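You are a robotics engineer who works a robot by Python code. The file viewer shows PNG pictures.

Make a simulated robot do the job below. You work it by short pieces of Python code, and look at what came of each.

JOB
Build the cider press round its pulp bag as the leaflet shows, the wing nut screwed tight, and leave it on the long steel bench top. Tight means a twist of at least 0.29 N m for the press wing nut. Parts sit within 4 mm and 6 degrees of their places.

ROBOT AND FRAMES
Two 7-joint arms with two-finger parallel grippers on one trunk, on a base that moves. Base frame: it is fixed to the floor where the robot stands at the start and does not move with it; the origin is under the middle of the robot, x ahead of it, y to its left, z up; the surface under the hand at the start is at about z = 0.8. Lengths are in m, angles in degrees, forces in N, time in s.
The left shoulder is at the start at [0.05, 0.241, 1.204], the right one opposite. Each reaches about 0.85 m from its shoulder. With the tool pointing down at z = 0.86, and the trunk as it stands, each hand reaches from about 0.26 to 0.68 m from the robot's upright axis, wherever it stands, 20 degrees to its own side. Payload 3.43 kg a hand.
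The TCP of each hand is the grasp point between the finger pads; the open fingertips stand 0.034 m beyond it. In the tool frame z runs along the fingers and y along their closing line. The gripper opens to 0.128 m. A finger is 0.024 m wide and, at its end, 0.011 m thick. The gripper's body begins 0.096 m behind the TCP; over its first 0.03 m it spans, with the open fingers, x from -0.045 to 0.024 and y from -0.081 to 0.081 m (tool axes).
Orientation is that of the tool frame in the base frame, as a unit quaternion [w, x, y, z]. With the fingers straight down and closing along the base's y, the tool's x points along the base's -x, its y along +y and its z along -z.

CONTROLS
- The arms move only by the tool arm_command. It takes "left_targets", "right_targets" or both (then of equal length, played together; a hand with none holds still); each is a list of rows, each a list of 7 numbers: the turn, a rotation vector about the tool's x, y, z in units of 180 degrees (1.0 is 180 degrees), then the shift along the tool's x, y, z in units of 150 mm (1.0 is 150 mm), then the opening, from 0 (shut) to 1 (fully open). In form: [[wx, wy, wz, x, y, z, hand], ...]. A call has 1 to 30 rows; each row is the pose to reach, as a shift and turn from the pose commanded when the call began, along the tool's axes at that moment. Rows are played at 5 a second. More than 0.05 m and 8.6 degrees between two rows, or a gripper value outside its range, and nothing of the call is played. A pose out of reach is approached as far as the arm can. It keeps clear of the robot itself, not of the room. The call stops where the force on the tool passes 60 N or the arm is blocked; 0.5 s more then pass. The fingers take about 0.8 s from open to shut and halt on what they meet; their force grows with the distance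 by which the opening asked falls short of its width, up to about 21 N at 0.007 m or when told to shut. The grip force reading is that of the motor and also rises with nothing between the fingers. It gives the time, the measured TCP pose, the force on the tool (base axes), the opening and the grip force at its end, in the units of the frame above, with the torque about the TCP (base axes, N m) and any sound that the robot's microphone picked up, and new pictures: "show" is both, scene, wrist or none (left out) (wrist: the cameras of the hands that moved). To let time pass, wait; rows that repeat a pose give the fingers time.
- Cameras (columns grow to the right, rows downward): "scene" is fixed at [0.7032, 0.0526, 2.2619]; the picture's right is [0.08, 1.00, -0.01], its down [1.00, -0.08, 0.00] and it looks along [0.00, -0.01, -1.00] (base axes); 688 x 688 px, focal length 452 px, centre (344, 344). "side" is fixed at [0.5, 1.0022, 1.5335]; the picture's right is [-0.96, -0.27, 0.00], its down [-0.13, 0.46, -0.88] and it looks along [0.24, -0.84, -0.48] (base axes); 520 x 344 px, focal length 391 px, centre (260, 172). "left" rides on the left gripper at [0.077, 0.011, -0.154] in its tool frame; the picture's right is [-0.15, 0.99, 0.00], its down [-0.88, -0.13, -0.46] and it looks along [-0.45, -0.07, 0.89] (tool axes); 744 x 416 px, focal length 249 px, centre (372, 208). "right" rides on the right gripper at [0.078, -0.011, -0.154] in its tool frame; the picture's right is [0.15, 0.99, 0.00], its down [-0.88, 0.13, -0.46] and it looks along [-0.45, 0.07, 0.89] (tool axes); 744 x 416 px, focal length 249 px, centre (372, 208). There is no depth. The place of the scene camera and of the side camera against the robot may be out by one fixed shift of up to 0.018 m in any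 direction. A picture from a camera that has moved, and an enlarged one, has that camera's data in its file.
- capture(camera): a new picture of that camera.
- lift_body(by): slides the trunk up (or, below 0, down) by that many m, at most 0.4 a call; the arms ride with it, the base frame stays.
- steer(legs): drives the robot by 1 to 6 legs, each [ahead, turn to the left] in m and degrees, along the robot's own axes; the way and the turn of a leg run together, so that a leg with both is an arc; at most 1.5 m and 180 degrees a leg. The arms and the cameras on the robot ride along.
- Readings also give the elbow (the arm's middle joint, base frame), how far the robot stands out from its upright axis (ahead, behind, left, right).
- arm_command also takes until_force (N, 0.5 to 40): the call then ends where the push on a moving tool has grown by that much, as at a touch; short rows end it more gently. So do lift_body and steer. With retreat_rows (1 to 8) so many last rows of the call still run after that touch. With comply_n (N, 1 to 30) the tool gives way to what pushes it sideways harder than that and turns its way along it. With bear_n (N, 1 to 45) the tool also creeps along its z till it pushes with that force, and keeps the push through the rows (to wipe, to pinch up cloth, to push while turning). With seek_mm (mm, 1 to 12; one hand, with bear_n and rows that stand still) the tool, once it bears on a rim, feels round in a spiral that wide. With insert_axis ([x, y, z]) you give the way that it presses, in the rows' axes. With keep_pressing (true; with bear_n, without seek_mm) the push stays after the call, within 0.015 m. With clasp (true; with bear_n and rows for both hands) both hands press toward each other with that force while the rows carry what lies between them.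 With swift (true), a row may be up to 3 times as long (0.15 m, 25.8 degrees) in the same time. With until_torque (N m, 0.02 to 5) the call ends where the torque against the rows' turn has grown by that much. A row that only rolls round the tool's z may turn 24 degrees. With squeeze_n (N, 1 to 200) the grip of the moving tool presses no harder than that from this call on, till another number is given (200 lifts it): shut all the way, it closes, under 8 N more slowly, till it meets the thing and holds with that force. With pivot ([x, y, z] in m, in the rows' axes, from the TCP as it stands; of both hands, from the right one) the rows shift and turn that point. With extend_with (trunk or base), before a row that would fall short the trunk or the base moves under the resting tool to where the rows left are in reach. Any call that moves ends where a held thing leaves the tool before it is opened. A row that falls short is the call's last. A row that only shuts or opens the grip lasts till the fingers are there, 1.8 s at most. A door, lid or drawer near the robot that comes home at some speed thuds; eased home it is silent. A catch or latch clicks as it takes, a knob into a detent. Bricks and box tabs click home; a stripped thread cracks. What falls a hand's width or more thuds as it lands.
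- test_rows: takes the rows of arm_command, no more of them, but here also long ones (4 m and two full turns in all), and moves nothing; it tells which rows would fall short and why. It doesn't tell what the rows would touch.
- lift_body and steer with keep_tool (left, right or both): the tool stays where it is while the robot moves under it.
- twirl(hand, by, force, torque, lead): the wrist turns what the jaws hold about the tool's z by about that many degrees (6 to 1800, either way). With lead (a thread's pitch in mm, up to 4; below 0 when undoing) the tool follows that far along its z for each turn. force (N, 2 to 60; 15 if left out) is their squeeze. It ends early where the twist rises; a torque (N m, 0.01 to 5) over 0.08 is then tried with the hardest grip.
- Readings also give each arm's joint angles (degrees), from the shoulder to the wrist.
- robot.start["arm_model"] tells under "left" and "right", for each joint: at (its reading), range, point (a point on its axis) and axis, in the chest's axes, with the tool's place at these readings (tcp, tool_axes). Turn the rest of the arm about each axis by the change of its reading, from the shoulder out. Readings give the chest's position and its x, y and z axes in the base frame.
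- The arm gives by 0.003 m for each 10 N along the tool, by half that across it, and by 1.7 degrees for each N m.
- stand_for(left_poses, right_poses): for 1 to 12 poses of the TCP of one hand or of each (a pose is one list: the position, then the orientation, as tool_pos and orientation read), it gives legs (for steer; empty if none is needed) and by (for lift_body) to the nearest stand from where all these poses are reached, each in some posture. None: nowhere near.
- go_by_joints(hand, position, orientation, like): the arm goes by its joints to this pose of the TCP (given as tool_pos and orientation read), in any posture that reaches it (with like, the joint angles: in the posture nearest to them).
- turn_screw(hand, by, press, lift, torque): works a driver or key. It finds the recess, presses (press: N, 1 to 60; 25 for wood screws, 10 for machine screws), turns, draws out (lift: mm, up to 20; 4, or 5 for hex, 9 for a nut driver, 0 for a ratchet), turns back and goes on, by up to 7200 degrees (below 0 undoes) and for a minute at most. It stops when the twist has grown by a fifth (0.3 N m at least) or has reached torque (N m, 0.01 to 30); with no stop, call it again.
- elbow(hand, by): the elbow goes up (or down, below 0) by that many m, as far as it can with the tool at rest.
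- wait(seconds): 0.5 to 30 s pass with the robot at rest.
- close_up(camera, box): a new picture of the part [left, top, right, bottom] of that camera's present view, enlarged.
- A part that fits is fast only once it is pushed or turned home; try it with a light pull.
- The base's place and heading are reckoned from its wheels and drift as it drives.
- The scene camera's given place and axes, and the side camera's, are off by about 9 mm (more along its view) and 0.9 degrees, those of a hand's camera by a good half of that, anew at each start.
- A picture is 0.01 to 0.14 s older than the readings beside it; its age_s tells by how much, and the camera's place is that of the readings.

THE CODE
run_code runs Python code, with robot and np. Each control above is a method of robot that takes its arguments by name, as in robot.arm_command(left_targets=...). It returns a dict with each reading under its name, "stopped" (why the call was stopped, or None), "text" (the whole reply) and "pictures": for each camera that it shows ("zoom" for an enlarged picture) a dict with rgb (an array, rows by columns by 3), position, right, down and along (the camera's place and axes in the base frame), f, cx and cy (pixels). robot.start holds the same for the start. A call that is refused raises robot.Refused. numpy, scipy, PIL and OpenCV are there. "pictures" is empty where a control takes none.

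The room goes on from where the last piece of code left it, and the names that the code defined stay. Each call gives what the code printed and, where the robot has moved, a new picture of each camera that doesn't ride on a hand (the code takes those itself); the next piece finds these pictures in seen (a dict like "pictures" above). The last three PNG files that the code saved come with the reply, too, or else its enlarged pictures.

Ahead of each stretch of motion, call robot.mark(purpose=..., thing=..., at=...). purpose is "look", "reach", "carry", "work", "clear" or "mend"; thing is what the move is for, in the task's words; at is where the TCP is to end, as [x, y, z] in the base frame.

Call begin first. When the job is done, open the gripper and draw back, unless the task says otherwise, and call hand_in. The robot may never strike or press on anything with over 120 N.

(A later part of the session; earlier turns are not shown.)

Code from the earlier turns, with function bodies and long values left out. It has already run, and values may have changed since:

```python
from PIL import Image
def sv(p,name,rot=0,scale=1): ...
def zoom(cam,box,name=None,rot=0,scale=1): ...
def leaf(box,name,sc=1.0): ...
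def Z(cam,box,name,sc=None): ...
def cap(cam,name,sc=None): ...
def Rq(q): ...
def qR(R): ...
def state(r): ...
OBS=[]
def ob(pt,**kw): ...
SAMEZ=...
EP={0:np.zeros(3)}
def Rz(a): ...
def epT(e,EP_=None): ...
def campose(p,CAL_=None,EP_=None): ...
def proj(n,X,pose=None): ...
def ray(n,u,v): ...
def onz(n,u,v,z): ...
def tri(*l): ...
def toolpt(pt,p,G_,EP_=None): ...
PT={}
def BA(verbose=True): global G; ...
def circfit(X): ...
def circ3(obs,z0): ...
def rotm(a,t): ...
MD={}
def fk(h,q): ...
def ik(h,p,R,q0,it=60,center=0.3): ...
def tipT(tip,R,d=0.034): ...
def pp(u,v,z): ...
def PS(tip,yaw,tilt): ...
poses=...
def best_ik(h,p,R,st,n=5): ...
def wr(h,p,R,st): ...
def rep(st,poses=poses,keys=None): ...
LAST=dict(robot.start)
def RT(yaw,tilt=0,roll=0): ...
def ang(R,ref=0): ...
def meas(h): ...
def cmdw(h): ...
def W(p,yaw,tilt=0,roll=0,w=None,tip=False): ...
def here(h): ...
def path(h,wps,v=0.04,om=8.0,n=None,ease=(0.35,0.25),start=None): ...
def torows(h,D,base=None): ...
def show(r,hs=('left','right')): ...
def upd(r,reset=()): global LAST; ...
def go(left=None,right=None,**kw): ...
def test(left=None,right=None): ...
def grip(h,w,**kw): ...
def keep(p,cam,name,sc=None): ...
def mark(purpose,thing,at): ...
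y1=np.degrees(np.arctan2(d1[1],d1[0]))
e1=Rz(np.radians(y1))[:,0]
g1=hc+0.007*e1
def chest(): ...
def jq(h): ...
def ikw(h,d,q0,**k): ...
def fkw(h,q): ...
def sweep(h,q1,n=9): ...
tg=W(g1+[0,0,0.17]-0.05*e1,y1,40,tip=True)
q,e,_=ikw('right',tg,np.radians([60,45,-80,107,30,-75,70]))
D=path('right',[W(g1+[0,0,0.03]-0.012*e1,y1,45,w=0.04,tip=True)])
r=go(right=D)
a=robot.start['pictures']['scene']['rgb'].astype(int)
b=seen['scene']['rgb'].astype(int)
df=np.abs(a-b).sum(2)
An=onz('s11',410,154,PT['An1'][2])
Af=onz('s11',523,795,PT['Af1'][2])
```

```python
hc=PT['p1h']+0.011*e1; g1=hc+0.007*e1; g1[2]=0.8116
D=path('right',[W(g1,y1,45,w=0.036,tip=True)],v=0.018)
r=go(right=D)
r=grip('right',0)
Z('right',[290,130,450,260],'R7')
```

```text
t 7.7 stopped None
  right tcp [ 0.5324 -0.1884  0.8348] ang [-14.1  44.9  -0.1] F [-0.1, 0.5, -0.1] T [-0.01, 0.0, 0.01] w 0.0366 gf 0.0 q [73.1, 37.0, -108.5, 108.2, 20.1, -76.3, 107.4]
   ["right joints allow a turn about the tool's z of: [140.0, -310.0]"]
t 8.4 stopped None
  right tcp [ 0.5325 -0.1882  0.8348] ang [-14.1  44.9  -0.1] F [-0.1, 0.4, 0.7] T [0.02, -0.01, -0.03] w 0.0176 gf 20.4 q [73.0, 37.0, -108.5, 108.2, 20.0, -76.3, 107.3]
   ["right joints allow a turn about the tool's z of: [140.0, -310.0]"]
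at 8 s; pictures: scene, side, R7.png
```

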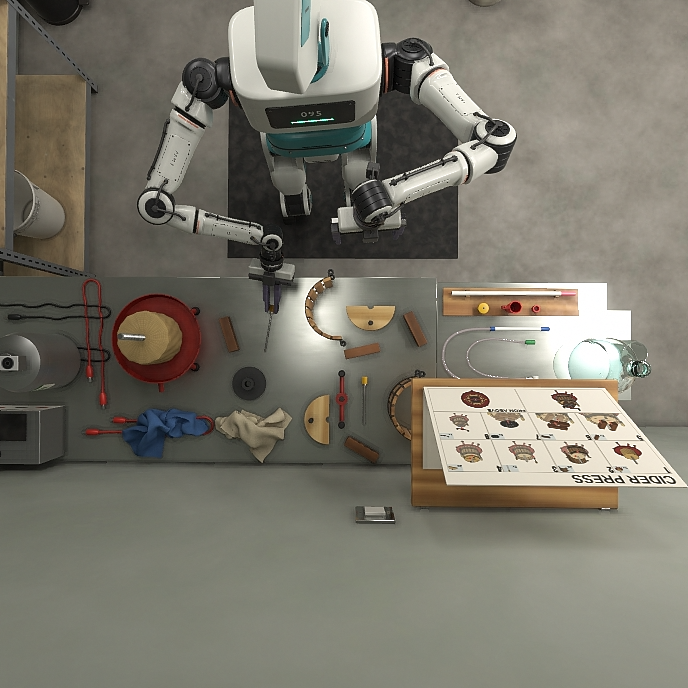

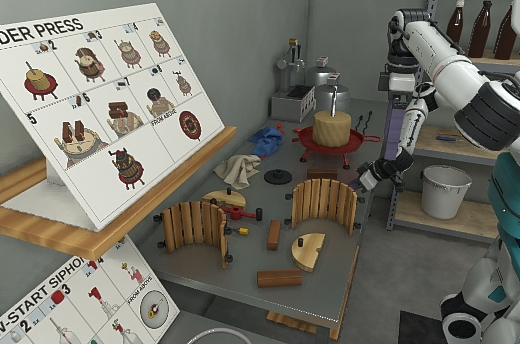

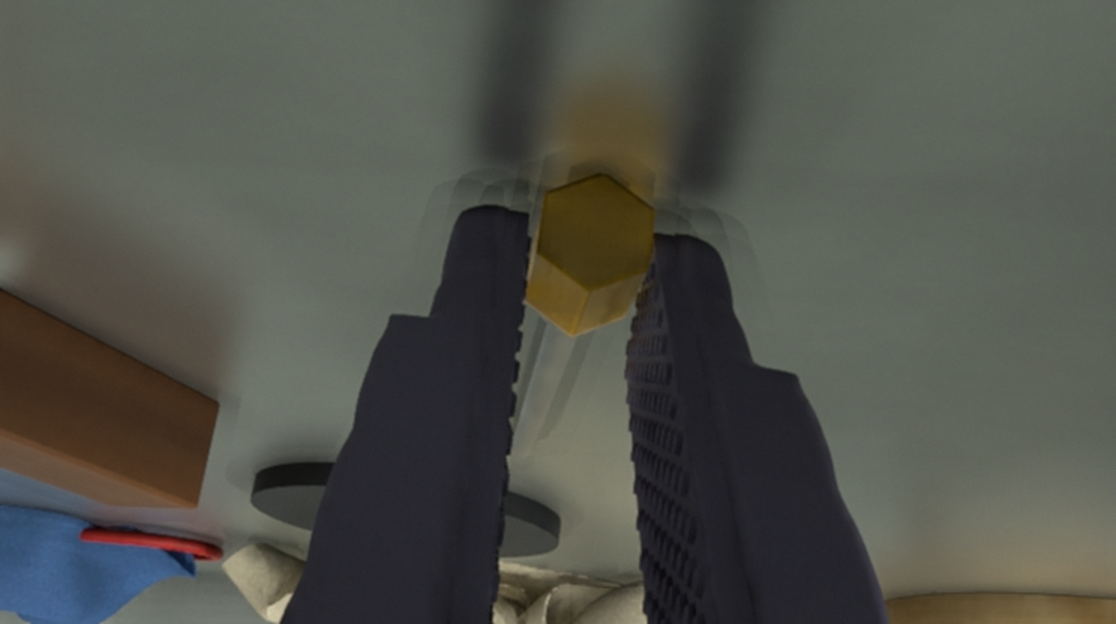

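```python
cA=(An+Af)/2; aA=5.6; sA=cA+0.0866*np.array([np.sin(np.radians(aA)),-np.cos(np.radians(aA)),0]); print(sA)
def nat_ik(h,p,R,st,q0=(80,35,-85,100,85,-75,0)):
    Rb=Rz(np.radians(st[2])); pc=Rb.T@(p-np.array([st[0],st[1],st[3]])); Rc=Rb.T@R; m=MD[h]; best=None
    for j7 in (-100,0,100):
        q=np.radians(q0); q[6]=np.radians(j7); q,e,pts=ik(h,pc,Rc,q); mg=np.degrees(np.min(np.minimum(q-m['lim'][:,0],m['lim'][:,1]-q)))
        if best is None or e<best[1]-1e-4: best=(q,e,mg,pts)
    return best
def rep2(st,ps):
    print(st)
    for h in ps:
        for k,(p,R) in ps[h].items():
            q,e,mg,pts=nat_ik(h,p,R,st); el=Rz(np.radians(st[2]))@pts[3]+[st[0],st[1],st[3]]
            print('  ',h[0],k.ljust(8),'err %.3f mg %3.0f'%(e,mg),np.round(np.degrees(q)).astype(int),'elbow',np.round(el,2))
ps={'left':{'A0':PS([sA[0],sA[1],0.915],-174.4,0),'A0up':PS([sA[0],sA[1]-0.1,1.03],-150,0),'A15':PS([sA[0],sA[1],0.915],-174.4,15),'Apl':PS(pp(0.10,0,1.02),-94.7,0),'Apl15':PS(pp(0.10,0,1.02),-94.7,15),
 'Bpick':poses['left']['Bpick'],'Bplace':PS(pp(-0.11,0,1.0),-94.7,42),
 'p2top':PS([0.803,0.0856,0.81],174.7,-45),'p2inA':PS(pp(0,0.1056,1.16),-115,45),'p2inA2':PS(pp(0,0.1056,1.02),-115,45),'p2inB':PS(pp(0,0.1056,1.16),65,-45),
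 'b4':poses['left']['b4'],'nutpl':PS(pp(0,0,1.12),-60,0),'nut':poses['left']['nut'],'lid1pl':poses['left']['lid1pl'],'b1pl':poses['left']['b1pl']},
 'right':{'p1in':PS(pp(0,-0.1056,1.16),-125,-45),'p1in2':PS(pp(0,-0.1056,1.02),-125,-45),'b1':poses['right']['b1'],'nutpl':PS(pp(0,0,1.10),0,0)}}
for st in [(0.205,-0.31,-22,1.202),(0.20,-0.33,-20,1.202),(0.205,-0.29,-25,1.202)]: rep2(st,ps)
```

```text
[ 0.5829 -0.0681  0.9303]
(0.205, -0.31, -22, 1.202)
   l A0       err 0.000 mg   4 [  53  100  -60  140   89  -81 -110] elbow [0.44 0.19 1.23]
   l A0up     err 0.000 mg   8 [ 112   73  -90  136  109 -100  -63] elbow [0.55 0.12 1.24]
   l A15      err 0.000 mg  18 [  61   91  -67  126  100  -92 -118] elbow [0.47 0.18 1.2 ]
   l Apl      err 0.000 mg  15 [100  -8 -90  40  97 -97 -25] elbow [ 0.6  -0.27  1.25]
   l Apl15    err 0.000 mg  31 [ 96   9 -84  64  96 -84 -18] elbow [ 0.64 -0.19  1.23]
   l Bpick    err 0.000 mg  44 [ 50 103 -73  89  94 -26   8] elbow [0.43 0.19 1.24]
   l Bplace   err 0.000 mg  16 [ 77  30 -78 128  67 -63  26] elbow [ 0.65 -0.08  1.14]
   l p2top    err 0.000 mg  37 [ 31 100 -82 107 -13 -19 -63] elbow [0.44 0.19 1.23]
   l p2inA    err 0.000 mg  32 [ 86  43 -57  99 117 -83 -31] elbow [ 0.64 -0.01  1.2 ]
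   l p2inA2   err 0.000 mg  38 [ 67  46 -59 106 107 -72 -39] elbow [0.62 0.01 1.12]
   l p2inB    err 0.000 mg  28 [ 99  47 -74  99 127 -74 144] elbow [0.63 0.01 1.24]
   l b4       err 0.000 mg  39 [ 60  38 -66  41  25 -71  92] elbow [ 0.62 -0.03  1.08]
   l nutpl    err 0.000 mg  15 [ 115   -3  -91   60  113 -100   27] elbow [ 0.59 -0.25  1.33]
   l nut      err 0.000 mg  39 [ 71  65 -85  65  88 -76  17] elbow [0.57 0.1  1.16]
   l lid1pl   err 0.000 mg  20 [103  -3 -92  56 103 -95  76] elbow [ 0.61 -0.25  1.27]
   l b1pl     err 0.000 mg  17 [102  -6 -93  68 102 -90  91] elbow [ 0.6  -0.27  1.26]
   r p1in     err 0.000 mg  29 [ 98  58 -73  94 124 -77 143] elbow [ 0.23 -0.85  1.23]
   r p1in2    err 0.000 mg  36 [ 74  62 -67 101 114 -65 136] elbow [ 0.21 -0.86  1.16]
   r b1       err 0.000 mg  15 [ 75  -8 -96  78  76 -83  54] elbow [ 0.46 -0.6   1.12]
   r nutpl    err 0.000 mg  19 [115  18 -95  82 113 -96  42] elbow [ 0.39 -0.72  1.33]
(0.2, -0.33, -20, 1.202)
   l A0       err 0.000 mg   7 [  53  100  -60  137   89  -81 -115] elbow [0.41 0.18 1.23]
   l A0up     err 0.000 mg  10 [ 111   74  -90  134  108 -100  -68] elbow [0.52 0.12 1.24]
   l A15      err 0.000 mg  21 [  63   90  -68  122  100  -94 -122] elbow [0.45 0.16 1.2 ]
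   l Apl      err 0.000 mg  16 [100  -7 -90  42  97 -96 -26] elbow [ 0.59 -0.28  1.25]
   l Apl15    err 0.000 mg  30 [ 96   9 -84  64  97 -85 -19] elbow [ 0.63 -0.2   1.23]
   l Bpick    err 0.000 mg  49 [ 50  98 -71  84  98 -28   0] elbow [0.42 0.18 1.22]
   l Bplace   err 0.000 mg  15 [ 77  32 -77 129  69 -62  23] elbow [ 0.63 -0.07  1.14]
   l p2top    err 0.000 mg  42 [ 32  98 -80 102  -8 -15 -70] elbow [0.43 0.17 1.23]
   l p2inA    err 0.000 mg  31 [ 86  43 -57  98 119 -84 -34] elbow [ 0.62 -0.02  1.2 ]
   l p2inA2   err 0.000 mg  39 [ 67  46 -58 105 108 -74 -42] elbow [0.6  0.01 1.12]
   l p2inB    err 0.000 mg  31 [ 97  46 -72  98 127 -77 141] elbow [0.61 0.   1.24]
   l b4       err 0.000 mg  31 [ 62  34 -66  33  24 -67  88] elbow [ 0.61 -0.05  1.08]
   l nutpl    err 0.000 mg  16 [115  -2 -91  62 114 -99  26] elbow [ 0.58 -0.25  1.33]
   l nut      err 0.000 mg  36 [ 66  61 -74  59  83 -79  12] elbow [0.56 0.07 1.14]
   l lid1pl   err 0.000 mg  21 [103  -2 -93  58 103 -94  75] elbow [ 0.6  -0.25  1.27]
   l b1pl     err 0.000 mg  18 [102  -5 -93  71 103 -90  90] elbow [ 0.6  -0.27  1.27]
   r p1in     err 0.000 mg  26 [ 99  60 -75  98 123 -75 146] elbow [ 0.23 -0.87  1.23]
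   r p1in2    err 0.000 mg  33 [ 75  64 -70 104 113 -62 139] elbow [ 0.21 -0.88  1.17]
   r b1       err 0.000 mg  13 [ 74 -10 -96  76  76 -84  55] elbow [ 0.46 -0.61  1.12]
   r nutpl    err 0.000 mg  19 [115  17 -95  82 114 -96  45] elbow [ 0.4  -0.74  1.33]
(0.205, -0.29, -25, 1.202)
   l A0       err 0.006 mg   2 [  51  102  -59  142   89  -80 -106] elbow [0.45 0.2  1.24]
   l A0up     err 0.000 mg   7 [ 112   73  -90  137  110 -100  -59] elbow [0.57 0.13 1.24]
   l A15      err 0.000 mg  16 [  57   94  -64  128  101  -90 -115] elbow [0.49 0.19 1.21]
   l Apl      err 0.000 mg  16 [ 99  -7 -89  38  96 -97 -24] elbow [ 0.6  -0.27  1.25]
   l Apl15    err 0.000 mg  31 [ 96  10 -84  63  96 -84 -16] elbow [ 0.65 -0.19  1.23]
   l Bpick    err 0.000 mg  40 [ 50 107 -76  94  90 -23  14] elbow [0.43 0.2  1.25]
   l Bplace   err 0.000 mg  17 [ 77  29 -78 127  65 -64  29] elbow [ 0.66 -0.09  1.14]
   l p2top    err 0.000 mg  34 [ 30 102 -84 110 -18 -23 -56] elbow [0.46 0.19 1.24]
   l p2inA    err 0.000 mg  33 [ 86  44 -57 100 116 -82 -29] elbow [ 0.65 -0.01  1.2 ]
   l p2inA2   err 0.000 mg  37 [ 67  48 -58 107 105 -71 -37] elbow [0.63 0.02 1.12]
   l p2inB    err 0.000 mg  26 [100  48 -75 100 126 -72 146] elbow [0.64 0.01 1.24]
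   l b4       err 0.000 mg  41 [ 59  42 -67  47  26 -74  95] elbow [ 0.63 -0.    1.08]
   l nutpl    err 0.000 mg  15 [ 115   -3  -92   58  113 -100   28] elbow [ 0.59 -0.25  1.33]
   l nut      err 0.000 mg  37 [ 63  69 -74  70  84 -78  20] elbow [0.58 0.11 1.15]
   l lid1pl   err 0.000 mg  20 [103  -3 -92  54 102 -95  77] elbow [ 0.61 -0.25  1.27]
   l b1pl     err 0.000 mg  17 [101  -6 -93  66 102 -91  92] elbow [ 0.6  -0.27  1.26]
   r p1in     err 0.000 mg  33 [ 96  53 -71  87 123 -80 139] elbow [ 0.23 -0.83  1.23]
   r p1in2    err 0.000 mg  40 [ 73  57 -65  94 114 -69 132] elbow [ 0.21 -0.83  1.16]
   r b1       err 0.000 mg  15 [ 75  -8 -96  78  76 -83  50] elbow [ 0.44 -0.59  1.12]
   r nutpl    err 0.000 mg  18 [115  16 -95  78 113 -97  38] elbow [ 0.37 -0.71  1.33]
at 8 s; pictures: none, as the robot has not moved
```

```python
print('rack foot',onz('d8',620,322,0.0))
wait_r=W([0.47,-0.275,1.17],-104,-42.5,tip=True)
D=path('right',[W([0.548,-0.195,0.90],y1-3,42,tip=True),W([0.505,-0.235,1.07],-50,3,tip=True),wait_r])
print(len(D)); t=robot.test_rows(right_targets=torows('right',D)); print(t['text'])
```

```text
rack foot [ 0.2454 -1.2024  0.    ]
21
every row is in reach
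at 8 s; pictures: scene, side
```

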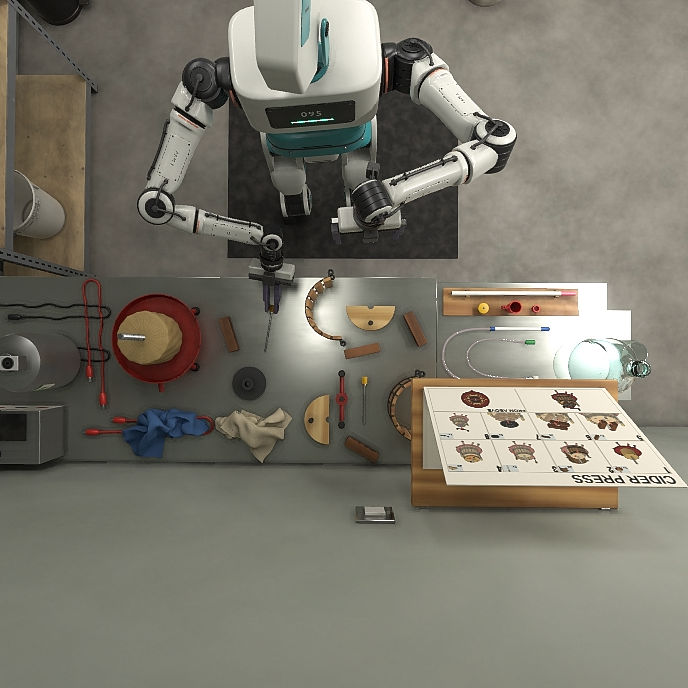

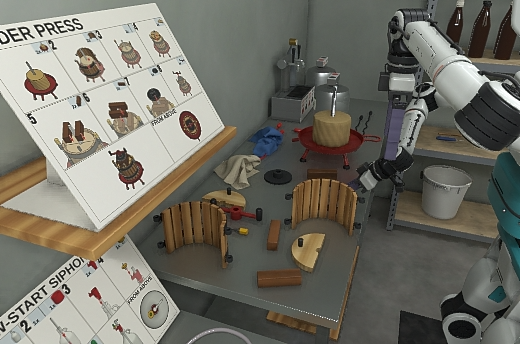

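```python
mark('carry','basket pin',wait_r)
r=go(right=D)
cap('right','R8'); Z('right',[300,170,440,300],'R9'); Z('side',[355,85,425,150],'d12')
```

```text
t 12.9 stopped None
  right tcp [ 0.4633 -0.2978  1.1936] ang [-104.1  -42.8    0.2] F [0.1, -0.8, -0.3] T [-0.02, 0.0, -0.01] w 0.0176 gf 20.7 q [101.7, 70.8, -74.3, 89.7, 128.0, -89.1, 132.7]
   ["right joints allow a turn about the tool's z of: [40.0, -310.0]"]
at 13 s; pictures: scene, side, R8.png, R9.png, d12.png
```

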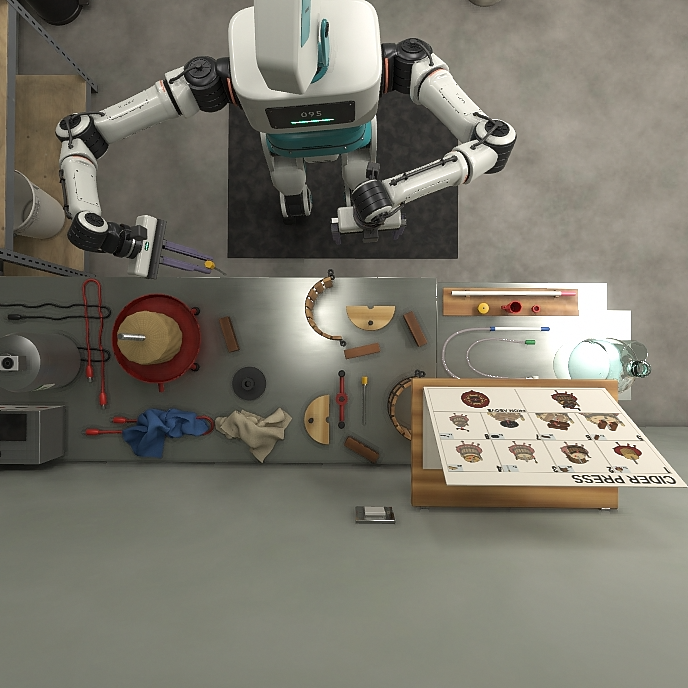

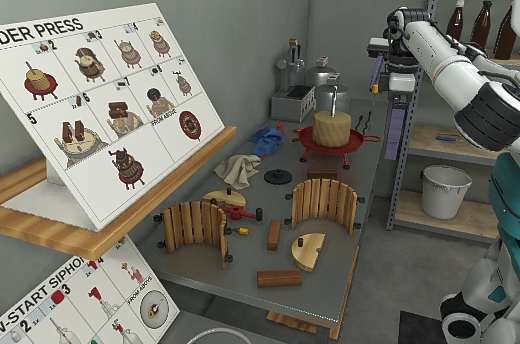

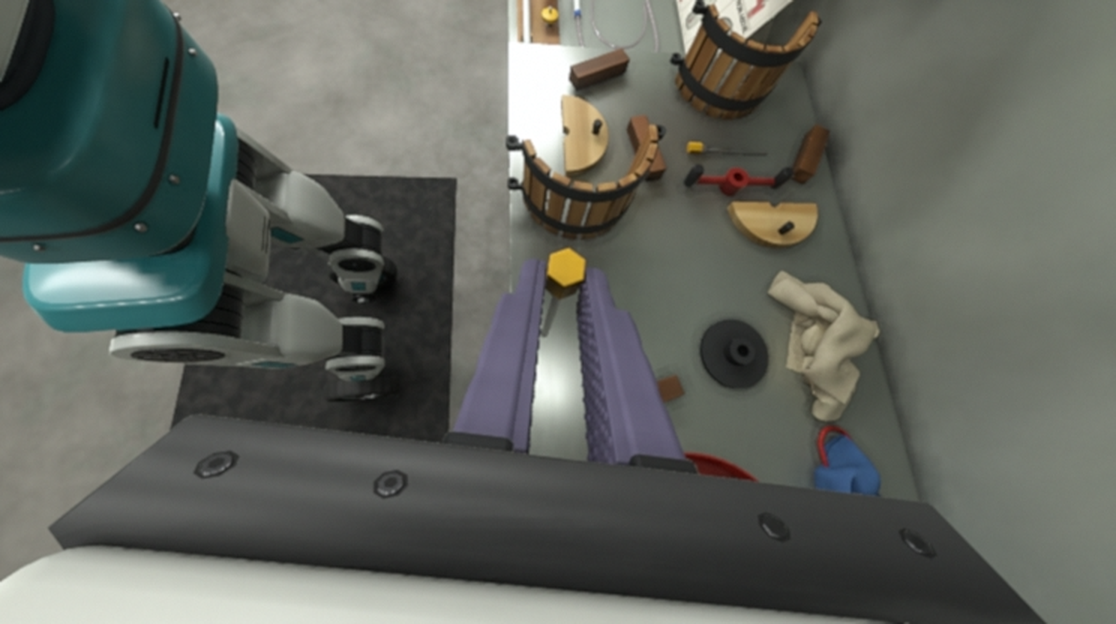

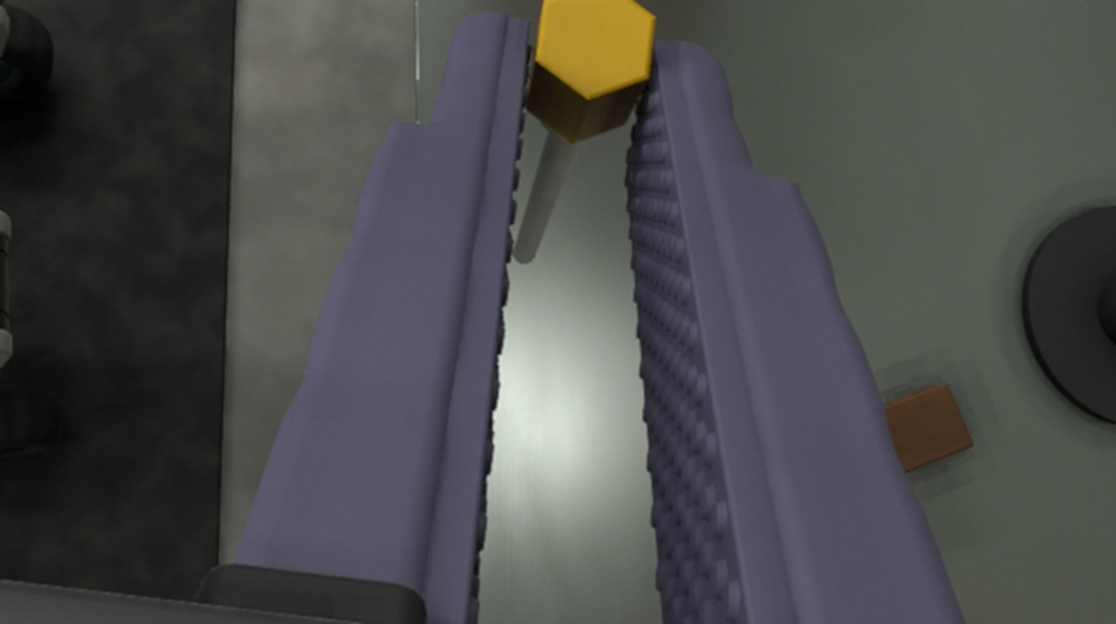

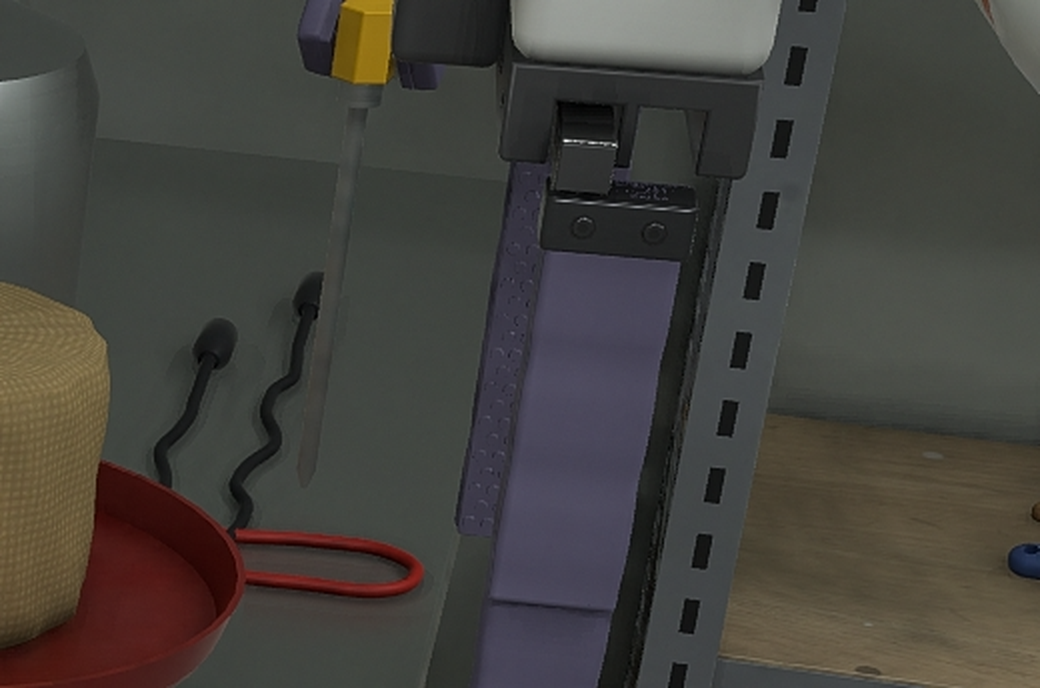

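```python
Z('right',[325,0,565,135],'R10'); Z('right',[430,125,600,290],'R11'); Z('scene',[125,205,230,290],'s13')
```

```text
at 13 s; pictures: R10.png, R11.png, s13.png
```

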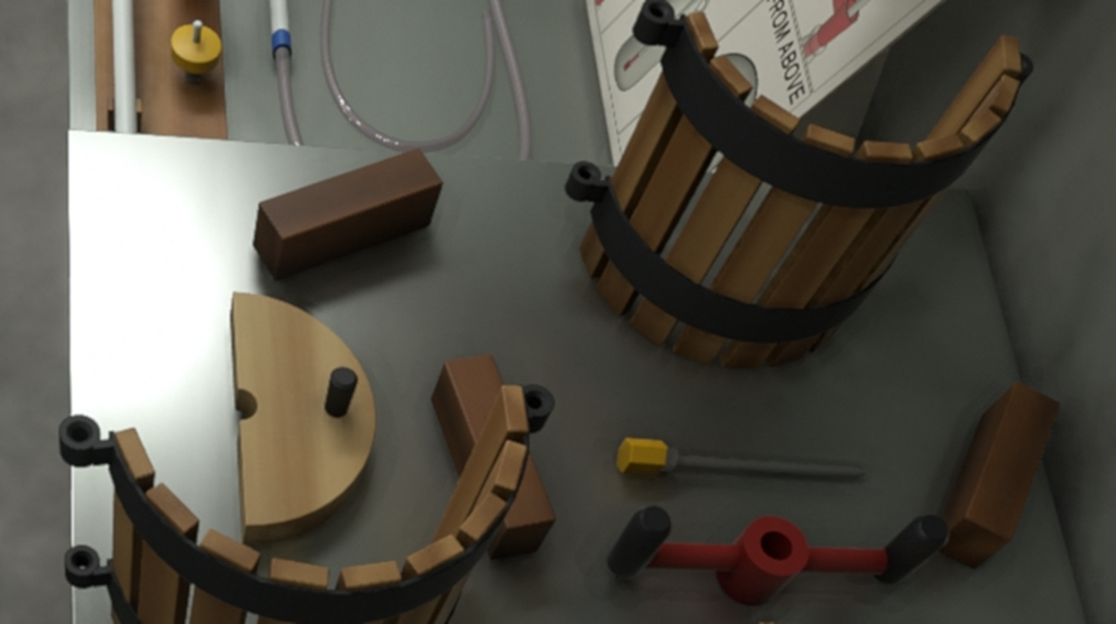

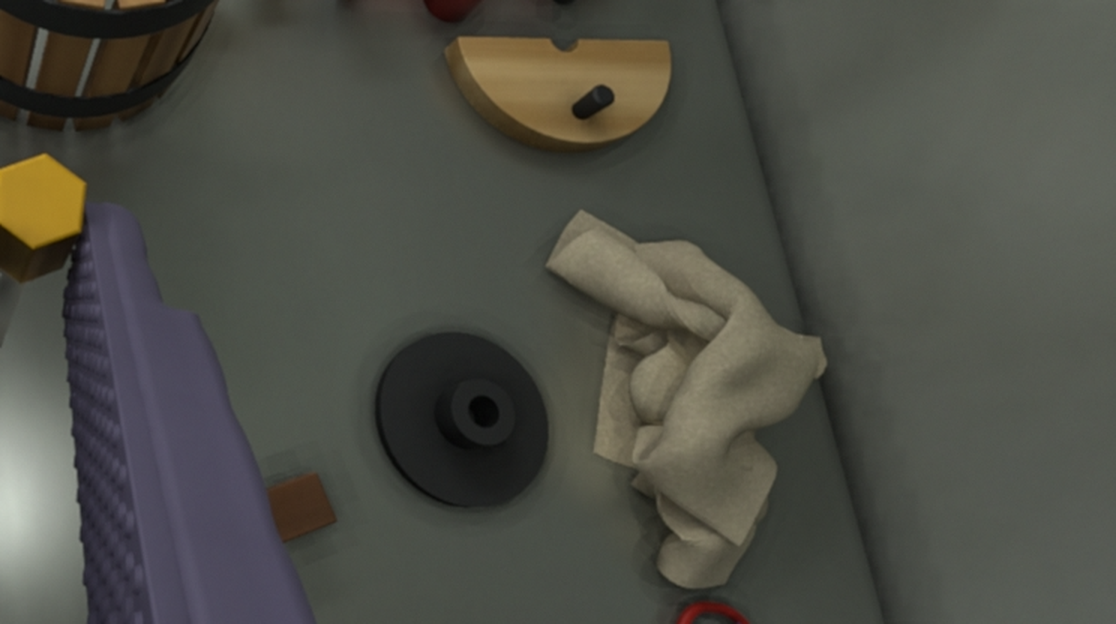

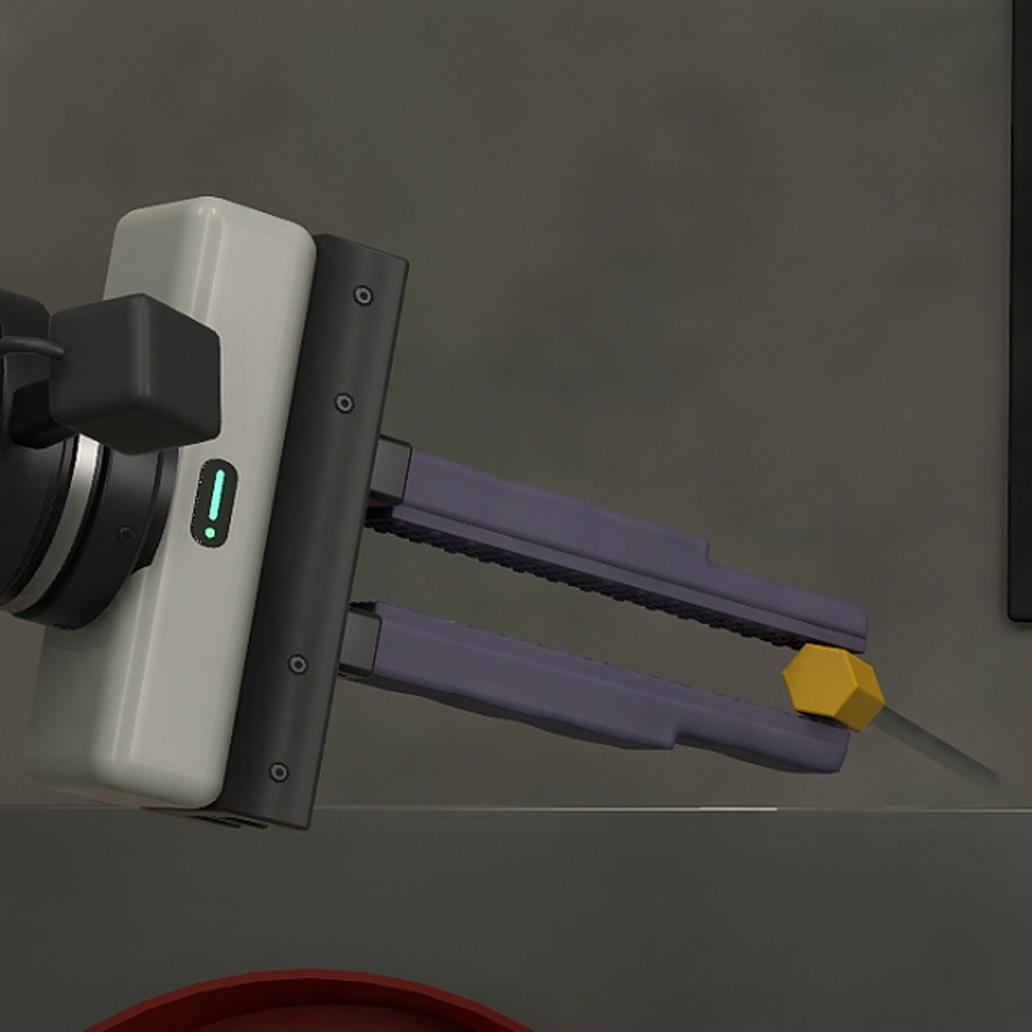

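```python
def screws(h,n,sx,l):
    for (k,sy),uv in zip([('so',-1),('si',-1),('si',1),('so',1)],l):
        if uv: OBS.append((n,(h,k,sx,sy),uv[0],uv[1]))
screws('right','s13',1,[(364,295),(344,403),(297,664),(279,772)])
for k,uv in dict(b3b=(259,204),b3c=(419,148),b3d=(443,183),b3a=(277,241),lid1b=(234,293),lid1a=(245,526),knob1=(344,378),nutn=(656,519),nutf=(935,529),nut=(776,545),Bn1=(656,11),Bn0=(586,175),b2b=(444,362),b2c=(491,355),b2d=(555,519)).items(): ob(k,R10=uv)
ob('b4a',s2=(556,743),R10=(966,518)); ob('b4b',s2=(869,930),R10=(1017,383)); ob('b4c',s2=(822,1011),R10=(1059,403)); ob('b4d',s2=(508,827),R10=(1009,539))
SAMEZ[0]+=['b4a','b4b','b4c','b4d']
ob('A2n1',R10=(78,436),s11=(410,154),d11=(741,201)); ob('A2f1',R10=(536,403),s11=(523,795),d11=(301,180)); ob('A2n0',R10=(81,562),s11=(422,198),d11=(718,355))
ob('p2h',R10=(627,456),s2=(719,125),d1=(109,145)); ob('p2t',R10=(864,471),s2=(711,622))
for k,uv in dict(disc=(484,411),knob2=(603,94),lid2n=(459,37),lid2f=(669,41),b1c=(317,473),b1d=(336,520)).items(): ob(k,R11=uv)
ob('ph',s13=(820,681),R11=(38,201)); ob('pt',s13=(998,785),d12=(304,486),R9=(524,258))
OBS[:]=[o for o in OBS if (o[0],o[1]) not in [('d4','lid2n'),('R6','disc')]]
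s=BA()
for k in ['spin','foot1','foot2','A2n1','A2f1','A2n0','Bn1','p2h','p2t','ph','pt','b2b0','b1a','knob1','nut','disc']: print(k,PT[k])
t,R=meas('right'); PINR=(R.T@(PT['ph']-t),R.T@(PT['pt']-t)); print(PINR,np.linalg.norm(PINR[0]-PINR[1]))
```

```text
cost 70.12064023963663 n 201 rms 1.049858446563716
  big ('R6', ('right', 'pad', 1, 1), 722, 244) [-4.2 -3.2]
  big ('R10', 'b3a', 277, 241) [ 5.7 -0.8]
scene [ -6.3 -10.4   4.5] [ 0.49 -0.32 -0.45]
side [ 9.9  0.1 -1.1] [ 0.35 -0.03  0.02]
left [ -5.    3.1 -12.1] [-0.72 -0.03 -0.28]
right [-1.6 -1.4 12.5] [ 0.25  0.1  -0.84]
G [  11.5   32.6    0.5   23.3   53.3   29.2 -105.6    8.6   33.6]
{0: array([0., 0., 0.])}
spin [ 0.6195 -0.5412  1.0988]
foot1 [ 0.5374 -0.4409  0.8025]
foot2 [ 0.7183 -0.4555  0.8026]
A2n1 [0.4688 0.0078 0.9356]
A2f1 [0.6799 0.028  0.9239]
A2n0 [0.4692 0.0082 0.8458]
Bn1 [0.786  0.2516 0.9379]
p2h [0.791  0.0867 0.8094]
p2t [0.9449 0.0728 0.8046]
ph [ 0.47   -0.2726  1.1887]
pt [ 0.4704 -0.2724  1.0331]
b2b0 [0.6848 0.1373 0.8012]
b1a [ 0.5713 -0.3599  0.8292]
knob1 [0.621  0.1179 0.8408]
nut [0.853  0.0089 0.8302]
disc [ 0.7838 -0.2851  0.8272]
(array([0.0157, 0.0002, 0.0213]), array([-0.0897,  0.0002,  0.1357])) 0.15558877660840156
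at 13 s; pictures: none, as the robot has not moved
```

```python
x0,y0,hd0=LAST['robot x, y, heading']; gx,gy,gh=0.205,-0.315,-21
b=np.degrees(np.arctan2(gy-y0,gx-x0)); L=np.hypot(gx-x0,gy-y0)
mark('reach','basket half',np.array([gx,gy,0])+Rz(np.radians(gh))@meas('left')[0])
r=robot.steer(legs=[[0,float(b-hd0)],[float(L),0],[0,float(gh-b)]])
upd(r,['left','right']); print(r['text'])
```

```text
t: 22.1
left_tool_pos: [0.4986, -0.5783, 1.1828]
left_orientation: [0.0, 0.478, 0.879, -0.001]
left_wrist_force: [-0.1, 0.0, -0.8]
left_torque: [0.0, -0.01, 0.02]
left_gripper_width: 0.1282
left_finger_force: 0.0
left_joint angles: [115.4, 27.5, -83.9, 91.3, 113.8, -106.5, 68.6]
left_elbow: [0.6537, -0.3367, 1.3288]
right_tool_pos: [0.1783, -0.8301, 1.1928]
right_orientation: [-0.058, 0.919, 0.15, 0.36]
right_wrist_force: [0.4, 0.0, 0.0]
right_torque: [-0.03, -0.01, 0.03]
right_gripper_width: 0.0176
right_finger_force: 21.0
right_joint angles: [101.6, 70.7, -74.2, 89.5, 128.0, -89.2, 132.5]
right_elbow: [-0.1763, -0.7024, 1.229]
trunk travel left (down, up): [-0.373, 0.028]
robot x, y, heading: [0.1759, -0.2774, -57.2]
stands out: [0.515, 0.28, 0.43, 0.587]
chest position: [0.1775, -0.2771, 1.2019]
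chest axes: [[0.5412, -0.8409, 0.0], [0.8409, 0.5412, 0.0], [0.0, 0.0, 1.0]]
stops so far: 1
stopped in leg 2: the robot was blocked (the scanner: something stands in the base's way); the commanded pose is now the measured one
at 22 s; pictures: scene, side
```

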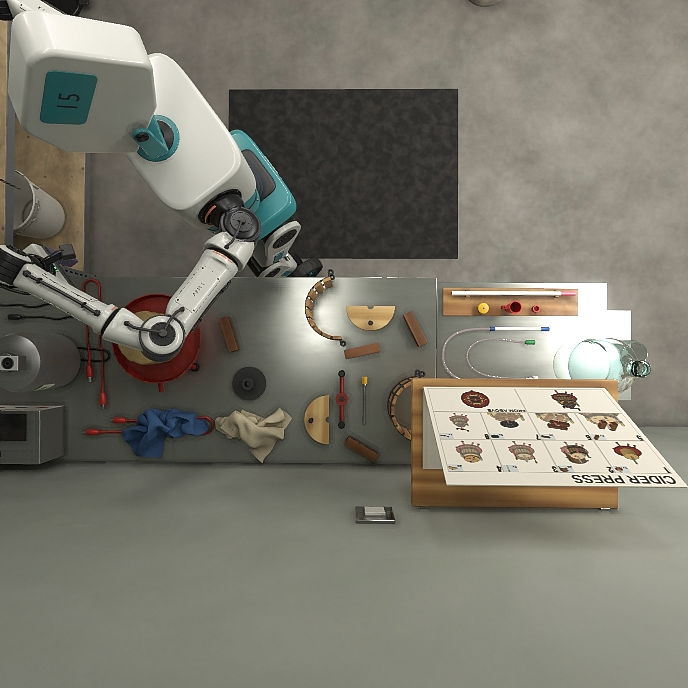

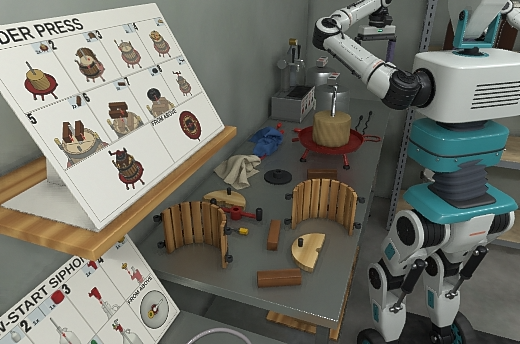

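```python
ps['left'].pop('A0'); ps['left']['A0up']=PS([sA[0]+0.02,sA[1]-0.1,1.03],-150,15); ps['left']['b4b']=PS([1.0,0.036,0.81],55,55); ps['left']['lid2']=poses['left']['lid2']
for st in [(0.176,-0.277,-28,1.202),(0.176,-0.277,-33,1.202),(0.176,-0.277,-38,1.202)]: rep2(st,ps)
Z('side',[340,200,520,344],'d13')
```

```text
(0.176, -0.277, -28, 1.202)
   l A0up     err 0.000 mg  15 [ 100   77  -84  119  115 -100  -76] elbow [0.55 0.14 1.22]
   l A15      err 0.000 mg  20 [  58   93  -64  124  101  -90 -116] elbow [0.48 0.18 1.21]
   l Apl      err 0.001 mg  13 [ 98 -10 -84  23  89 -99 -33] elbow [ 0.56 -0.29  1.24]
   l Apl15    err 0.000 mg  29 [ 95  10 -83  56  95 -86 -21] elbow [ 0.62 -0.2   1.23]
   l Bpick    err 0.000 mg   6 [  43  107  -72   90  -86   21 -166] elbow [0.44 0.2  1.26]
   l Bplace   err 0.000 mg  21 [ 76  33 -76 123  68 -63  24] elbow [ 0.64 -0.08  1.14]
   l p2top    err 0.000 mg  37 [ 31 102 -84 107 -15 -22 -57] elbow [0.46 0.19 1.24]
   l p2inA    err 0.000 mg  32 [ 86  45 -57  96 116 -83 -32] elbow [ 0.63 -0.01  1.2 ]
   l p2inA2   err 0.000 mg  42 [ 67  49 -57 102 106 -72 -40] elbow [0.62 0.01 1.13]
   l p2inB    err 0.000 mg  28 [ 98  49 -74  96 125 -75 144] elbow [0.63 0.01 1.24]
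   l b4       err 0.000 mg  33 [ 61  39 -66  35  26 -70  92] elbow [ 0.62 -0.03  1.09]
   l nutpl    err 0.000 mg  13 [ 113   -2  -92   52  110 -102   24] elbow [ 0.57 -0.25  1.32]
   l nut      err 0.000 mg  40 [ 70  68 -84  63  89 -75  18] elbow [0.58 0.1  1.16]
   l lid1pl   err 0.000 mg  18 [101  -2 -91  46 100 -97  72] elbow [ 0.59 -0.26  1.26]
   l b1pl     err 0.000 mg  19 [100  -4 -93  60 101 -92  88] elbow [ 0.58 -0.27  1.26]
   l b4b      err 0.000 mg  34 [ 56  36 -63  36  11 -72 100] elbow [ 0.61 -0.04  1.06]
   l lid2     err 0.000 mg  56 [ 53  69 -68  88  54 -55  51] elbow [0.56 0.11 1.13]
   r p1in     err 0.000 mg  31 [ 94  43 -68  75 120 -84 135] elbow [ 0.23 -0.8   1.23]
   r p1in2    err 0.000 mg  41 [ 74  45 -64  82 111 -74 128] elbow [ 0.21 -0.8   1.15]
   r b1       err 0.000 mg  10 [ 74 -13 -94  66  75 -84  41] elbow [ 0.4  -0.57  1.12]
   r nutpl    err 0.000 mg  16 [112   7 -94  64 110 -99  29] elbow [ 0.35 -0.67  1.32]
(0.176, -0.277, -33, 1.202)
   l A0up     err 0.000 mg  13 [  89   86  -71  123  115 -102  -75] elbow [0.55 0.13 1.21]
   l A15      err 0.000 mg  17 [  48  105  -60  127  105  -83 -119] elbow [0.48 0.17 1.25]
   l Apl      err 0.000 mg  18 [ 99   3 -91  41  96 -97 -23] elbow [ 0.6  -0.27  1.25]
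   l Apl15    err 0.000 mg  30 [ 95  20 -84  65  95 -85 -16] elbow [ 0.65 -0.19  1.23]
   l Bpick    err 0.000 mg  34 [ 61 113 -89  92  95 -22   9] elbow [0.43 0.19 1.25]
   l Bplace   err 0.000 mg  16 [ 76  39 -75 128  66 -63  28] elbow [ 0.65 -0.08  1.15]
   l p2top    err 0.000 mg  36 [ 35 107 -95 108 -29 -23 -40] elbow [0.48 0.17 1.26]
   l p2inA    err 0.000 mg  33 [ 85  53 -56 101 117 -82 -30] elbow [ 0.65 -0.01  1.2 ]
   l p2inA2   err 0.000 mg  36 [ 63  57 -54 108 107 -70 -38] elbow [0.63 0.02 1.13]
   l p2inB    err 0.000 mg  26 [100  57 -75 101 125 -74 146] elbow [0.64 0.01 1.24]
   l b4       err 0.000 mg  43 [ 57  50 -67  46  30 -72  96] elbow [ 0.63 -0.01  1.09]
   l nutpl    err 0.000 mg  15 [ 114    6  -94   61  112 -100   29] elbow [ 0.59 -0.25  1.33]
   l nut      err 0.000 mg  42 [ 65  77 -82  68  91 -73  19] elbow [0.58 0.1  1.17]
   l lid1pl   err 0.000 mg  20 [103   7 -94  57 102 -95  78] elbow [ 0.61 -0.25  1.27]
   l b1pl     err 0.000 mg  24 [101   4 -94  68 101 -91  92] elbow [ 0.61 -0.27  1.26]
   l b4b      err 0.000 mg  40 [ 51  46 -63  46  15 -75 103] elbow [ 0.62 -0.02  1.07]
   l lid2     err 0.000 mg  52 [ 49  78 -68  92  55 -51  55] elbow [0.57 0.11 1.15]
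   r p1in     err 0.000 mg  29 [ 94  33 -67  68 118 -86 132] elbow [ 0.23 -0.78  1.23]
   r p1in2    err 0.000 mg  39 [ 75  36 -64  75 110 -76 126] elbow [ 0.21 -0.79  1.15]
   r b1       err 0.000 mg   3 [ 72 -20 -93  60  74 -85  36] elbow [ 0.38 -0.55  1.11]
   r nutpl    err 0.000 mg  15 [ 111   -1  -93   55  109 -100   24] elbow [ 0.34 -0.64  1.31]
(0.176, -0.277, -38, 1.202)
   l A0up     err 0.000 mg  16 [ 63  97 -46 126 118 -99 -77] elbow [0.54 0.13 1.22]
   l A15      err 0.000 mg  14 [  52  114  -68  130  106  -78 -122] elbow [0.48 0.16 1.28]
   l Apl      err 0.000 mg  19 [101  14 -93  53  99 -96 -17] elbow [ 0.63 -0.26  1.26]
   l Apl15    err 0.000 mg  30 [ 96  29 -85  73  96 -85 -12] elbow [ 0.67 -0.19  1.23]
   l Bpick    err 0.000 mg  26 [ 69 121 -97  92  98 -23   4] elbow [0.43 0.18 1.25]
   l Bplace   err 0.000 mg  11 [ 75  46 -74 133  65 -64  31] elbow [ 0.67 -0.09  1.15]
   l p2top    err 0.000 mg  34 [  49  113 -111  109  -36  -23  -35] elbow [0.48 0.16 1.26]
   l p2inA    err 0.000 mg  34 [ 84  62 -54 105 119 -81 -28] elbow [ 0.65 -0.01  1.2 ]
   l p2inA2   err 0.000 mg  32 [ 60  66 -52 112 110 -67 -38] elbow [0.63 0.02 1.14]
   l p2inB    err 0.000 mg  25 [101  65 -75 105 126 -74 147] elbow [0.65 0.01 1.23]
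   l b4       err 0.000 mg  43 [ 52  60 -67  53  34 -72 100] elbow [ 0.63 -0.    1.1 ]
   l nutpl    err 0.000 mg  15 [ 115   14  -96   68  113 -100   33] elbow [ 0.62 -0.24  1.33]
   l nut      err 0.000 mg  45 [ 61  86 -81  72  95 -70  18] elbow [0.58 0.1  1.18]
   l lid1pl   err 0.000 mg  21 [104  16 -95  65 103 -94  82] elbow [ 0.64 -0.25  1.27]
   l b1pl     err 0.000 mg  25 [102  12 -95  75 102 -90  97] elbow [ 0.63 -0.27  1.26]
   l b4b      err 0.000 mg  39 [ 47  56 -63  54  20 -76 107] elbow [ 0.63 -0.01  1.08]
   l lid2     err 0.000 mg  48 [ 45  87 -70  96  57 -46  59] elbow [0.58 0.11 1.18]
   r p1in     err 0.000 mg  27 [ 94  24 -65  59 116 -88 129] elbow [ 0.23 -0.76  1.23]
   r p1in2    err 0.000 mg  36 [ 77  27 -63  68 108 -79 123] elbow [ 0.21 -0.77  1.15]
   r b1       err 0.083 mg   2 [ 70 -21 -92  54  71 -85  31] elbow [ 0.36 -0.56  1.11]
   r nutpl    err 0.000 mg  13 [ 110  -10  -91   45  107 -101   19] elbow [ 0.34 -0.61  1.31]
at 22 s; pictures: d13.png
```

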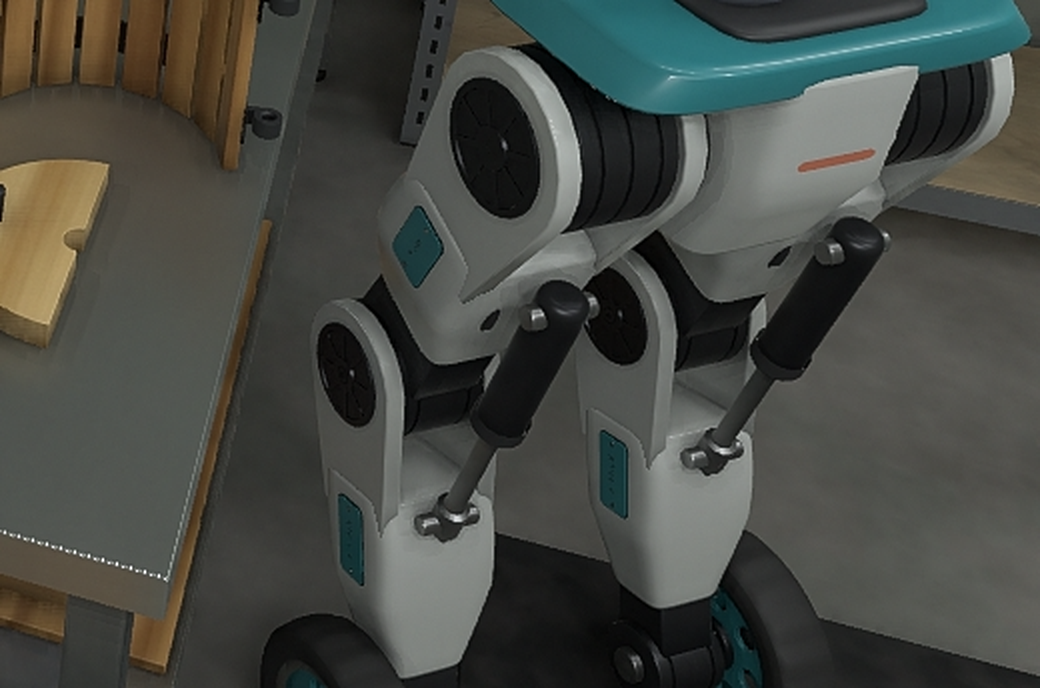

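```python
mark('reach','basket half',np.array([0.176,-0.277,0])+Rz(np.radians(-31))@[0.426,0.108,1.183])
r=robot.steer(legs=[[0,26.2]])
CUR_EP=1; EP[1]=np.zeros(3)
upd(r,['left','right']); print(r['text'])
cap('left','L10',2); cap('right','R12',2)
```

```text
t: 24.0
left_tool_pos: [0.5989, -0.4053, 1.1838]
left_orientation: [0.0, 0.267, 0.964, -0.001]
left_wrist_force: [0.8, 0.3, -0.3]
left_torque: [0.0, -0.02, -0.02]
left_gripper_width: 0.1282
left_finger_force: 0.0
left_joint angles: [115.4, 27.5, -83.8, 91.3, 113.8, -106.5, 68.7]
left_elbow: [0.6303, -0.1218, 1.3258]
right_tool_pos: [0.4223, -0.7724, 1.1939]
right_orientation: [-0.138, 0.861, 0.355, 0.337]
right_wrist_force: [0.4, -0.2, -0.2]
right_torque: [0.0, 0.02, -0.01]
right_gripper_width: 0.0176
right_finger_force: 20.6
right_joint angles: [101.5, 70.8, -74.2, 89.6, 128.0, -89.2, 132.5]
right_elbow: [0.0495, -0.8174, 1.2308]
trunk travel left (down, up): [-0.373, 0.028]
robot x, y, heading: [0.1782, -0.2793, -31.1]
stands out: [0.515, 0.28, 0.429, 0.587]
chest position: [0.1772, -0.2775, 1.2019]
chest axes: [[0.8572, -0.5151, 0.0001], [0.5151, 0.8572, 0.0006], [-0.0004, -0.0004, 1.0]]
stops so far: 1
at 24 s; pictures: scene, side, L10.png, R12.png
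```

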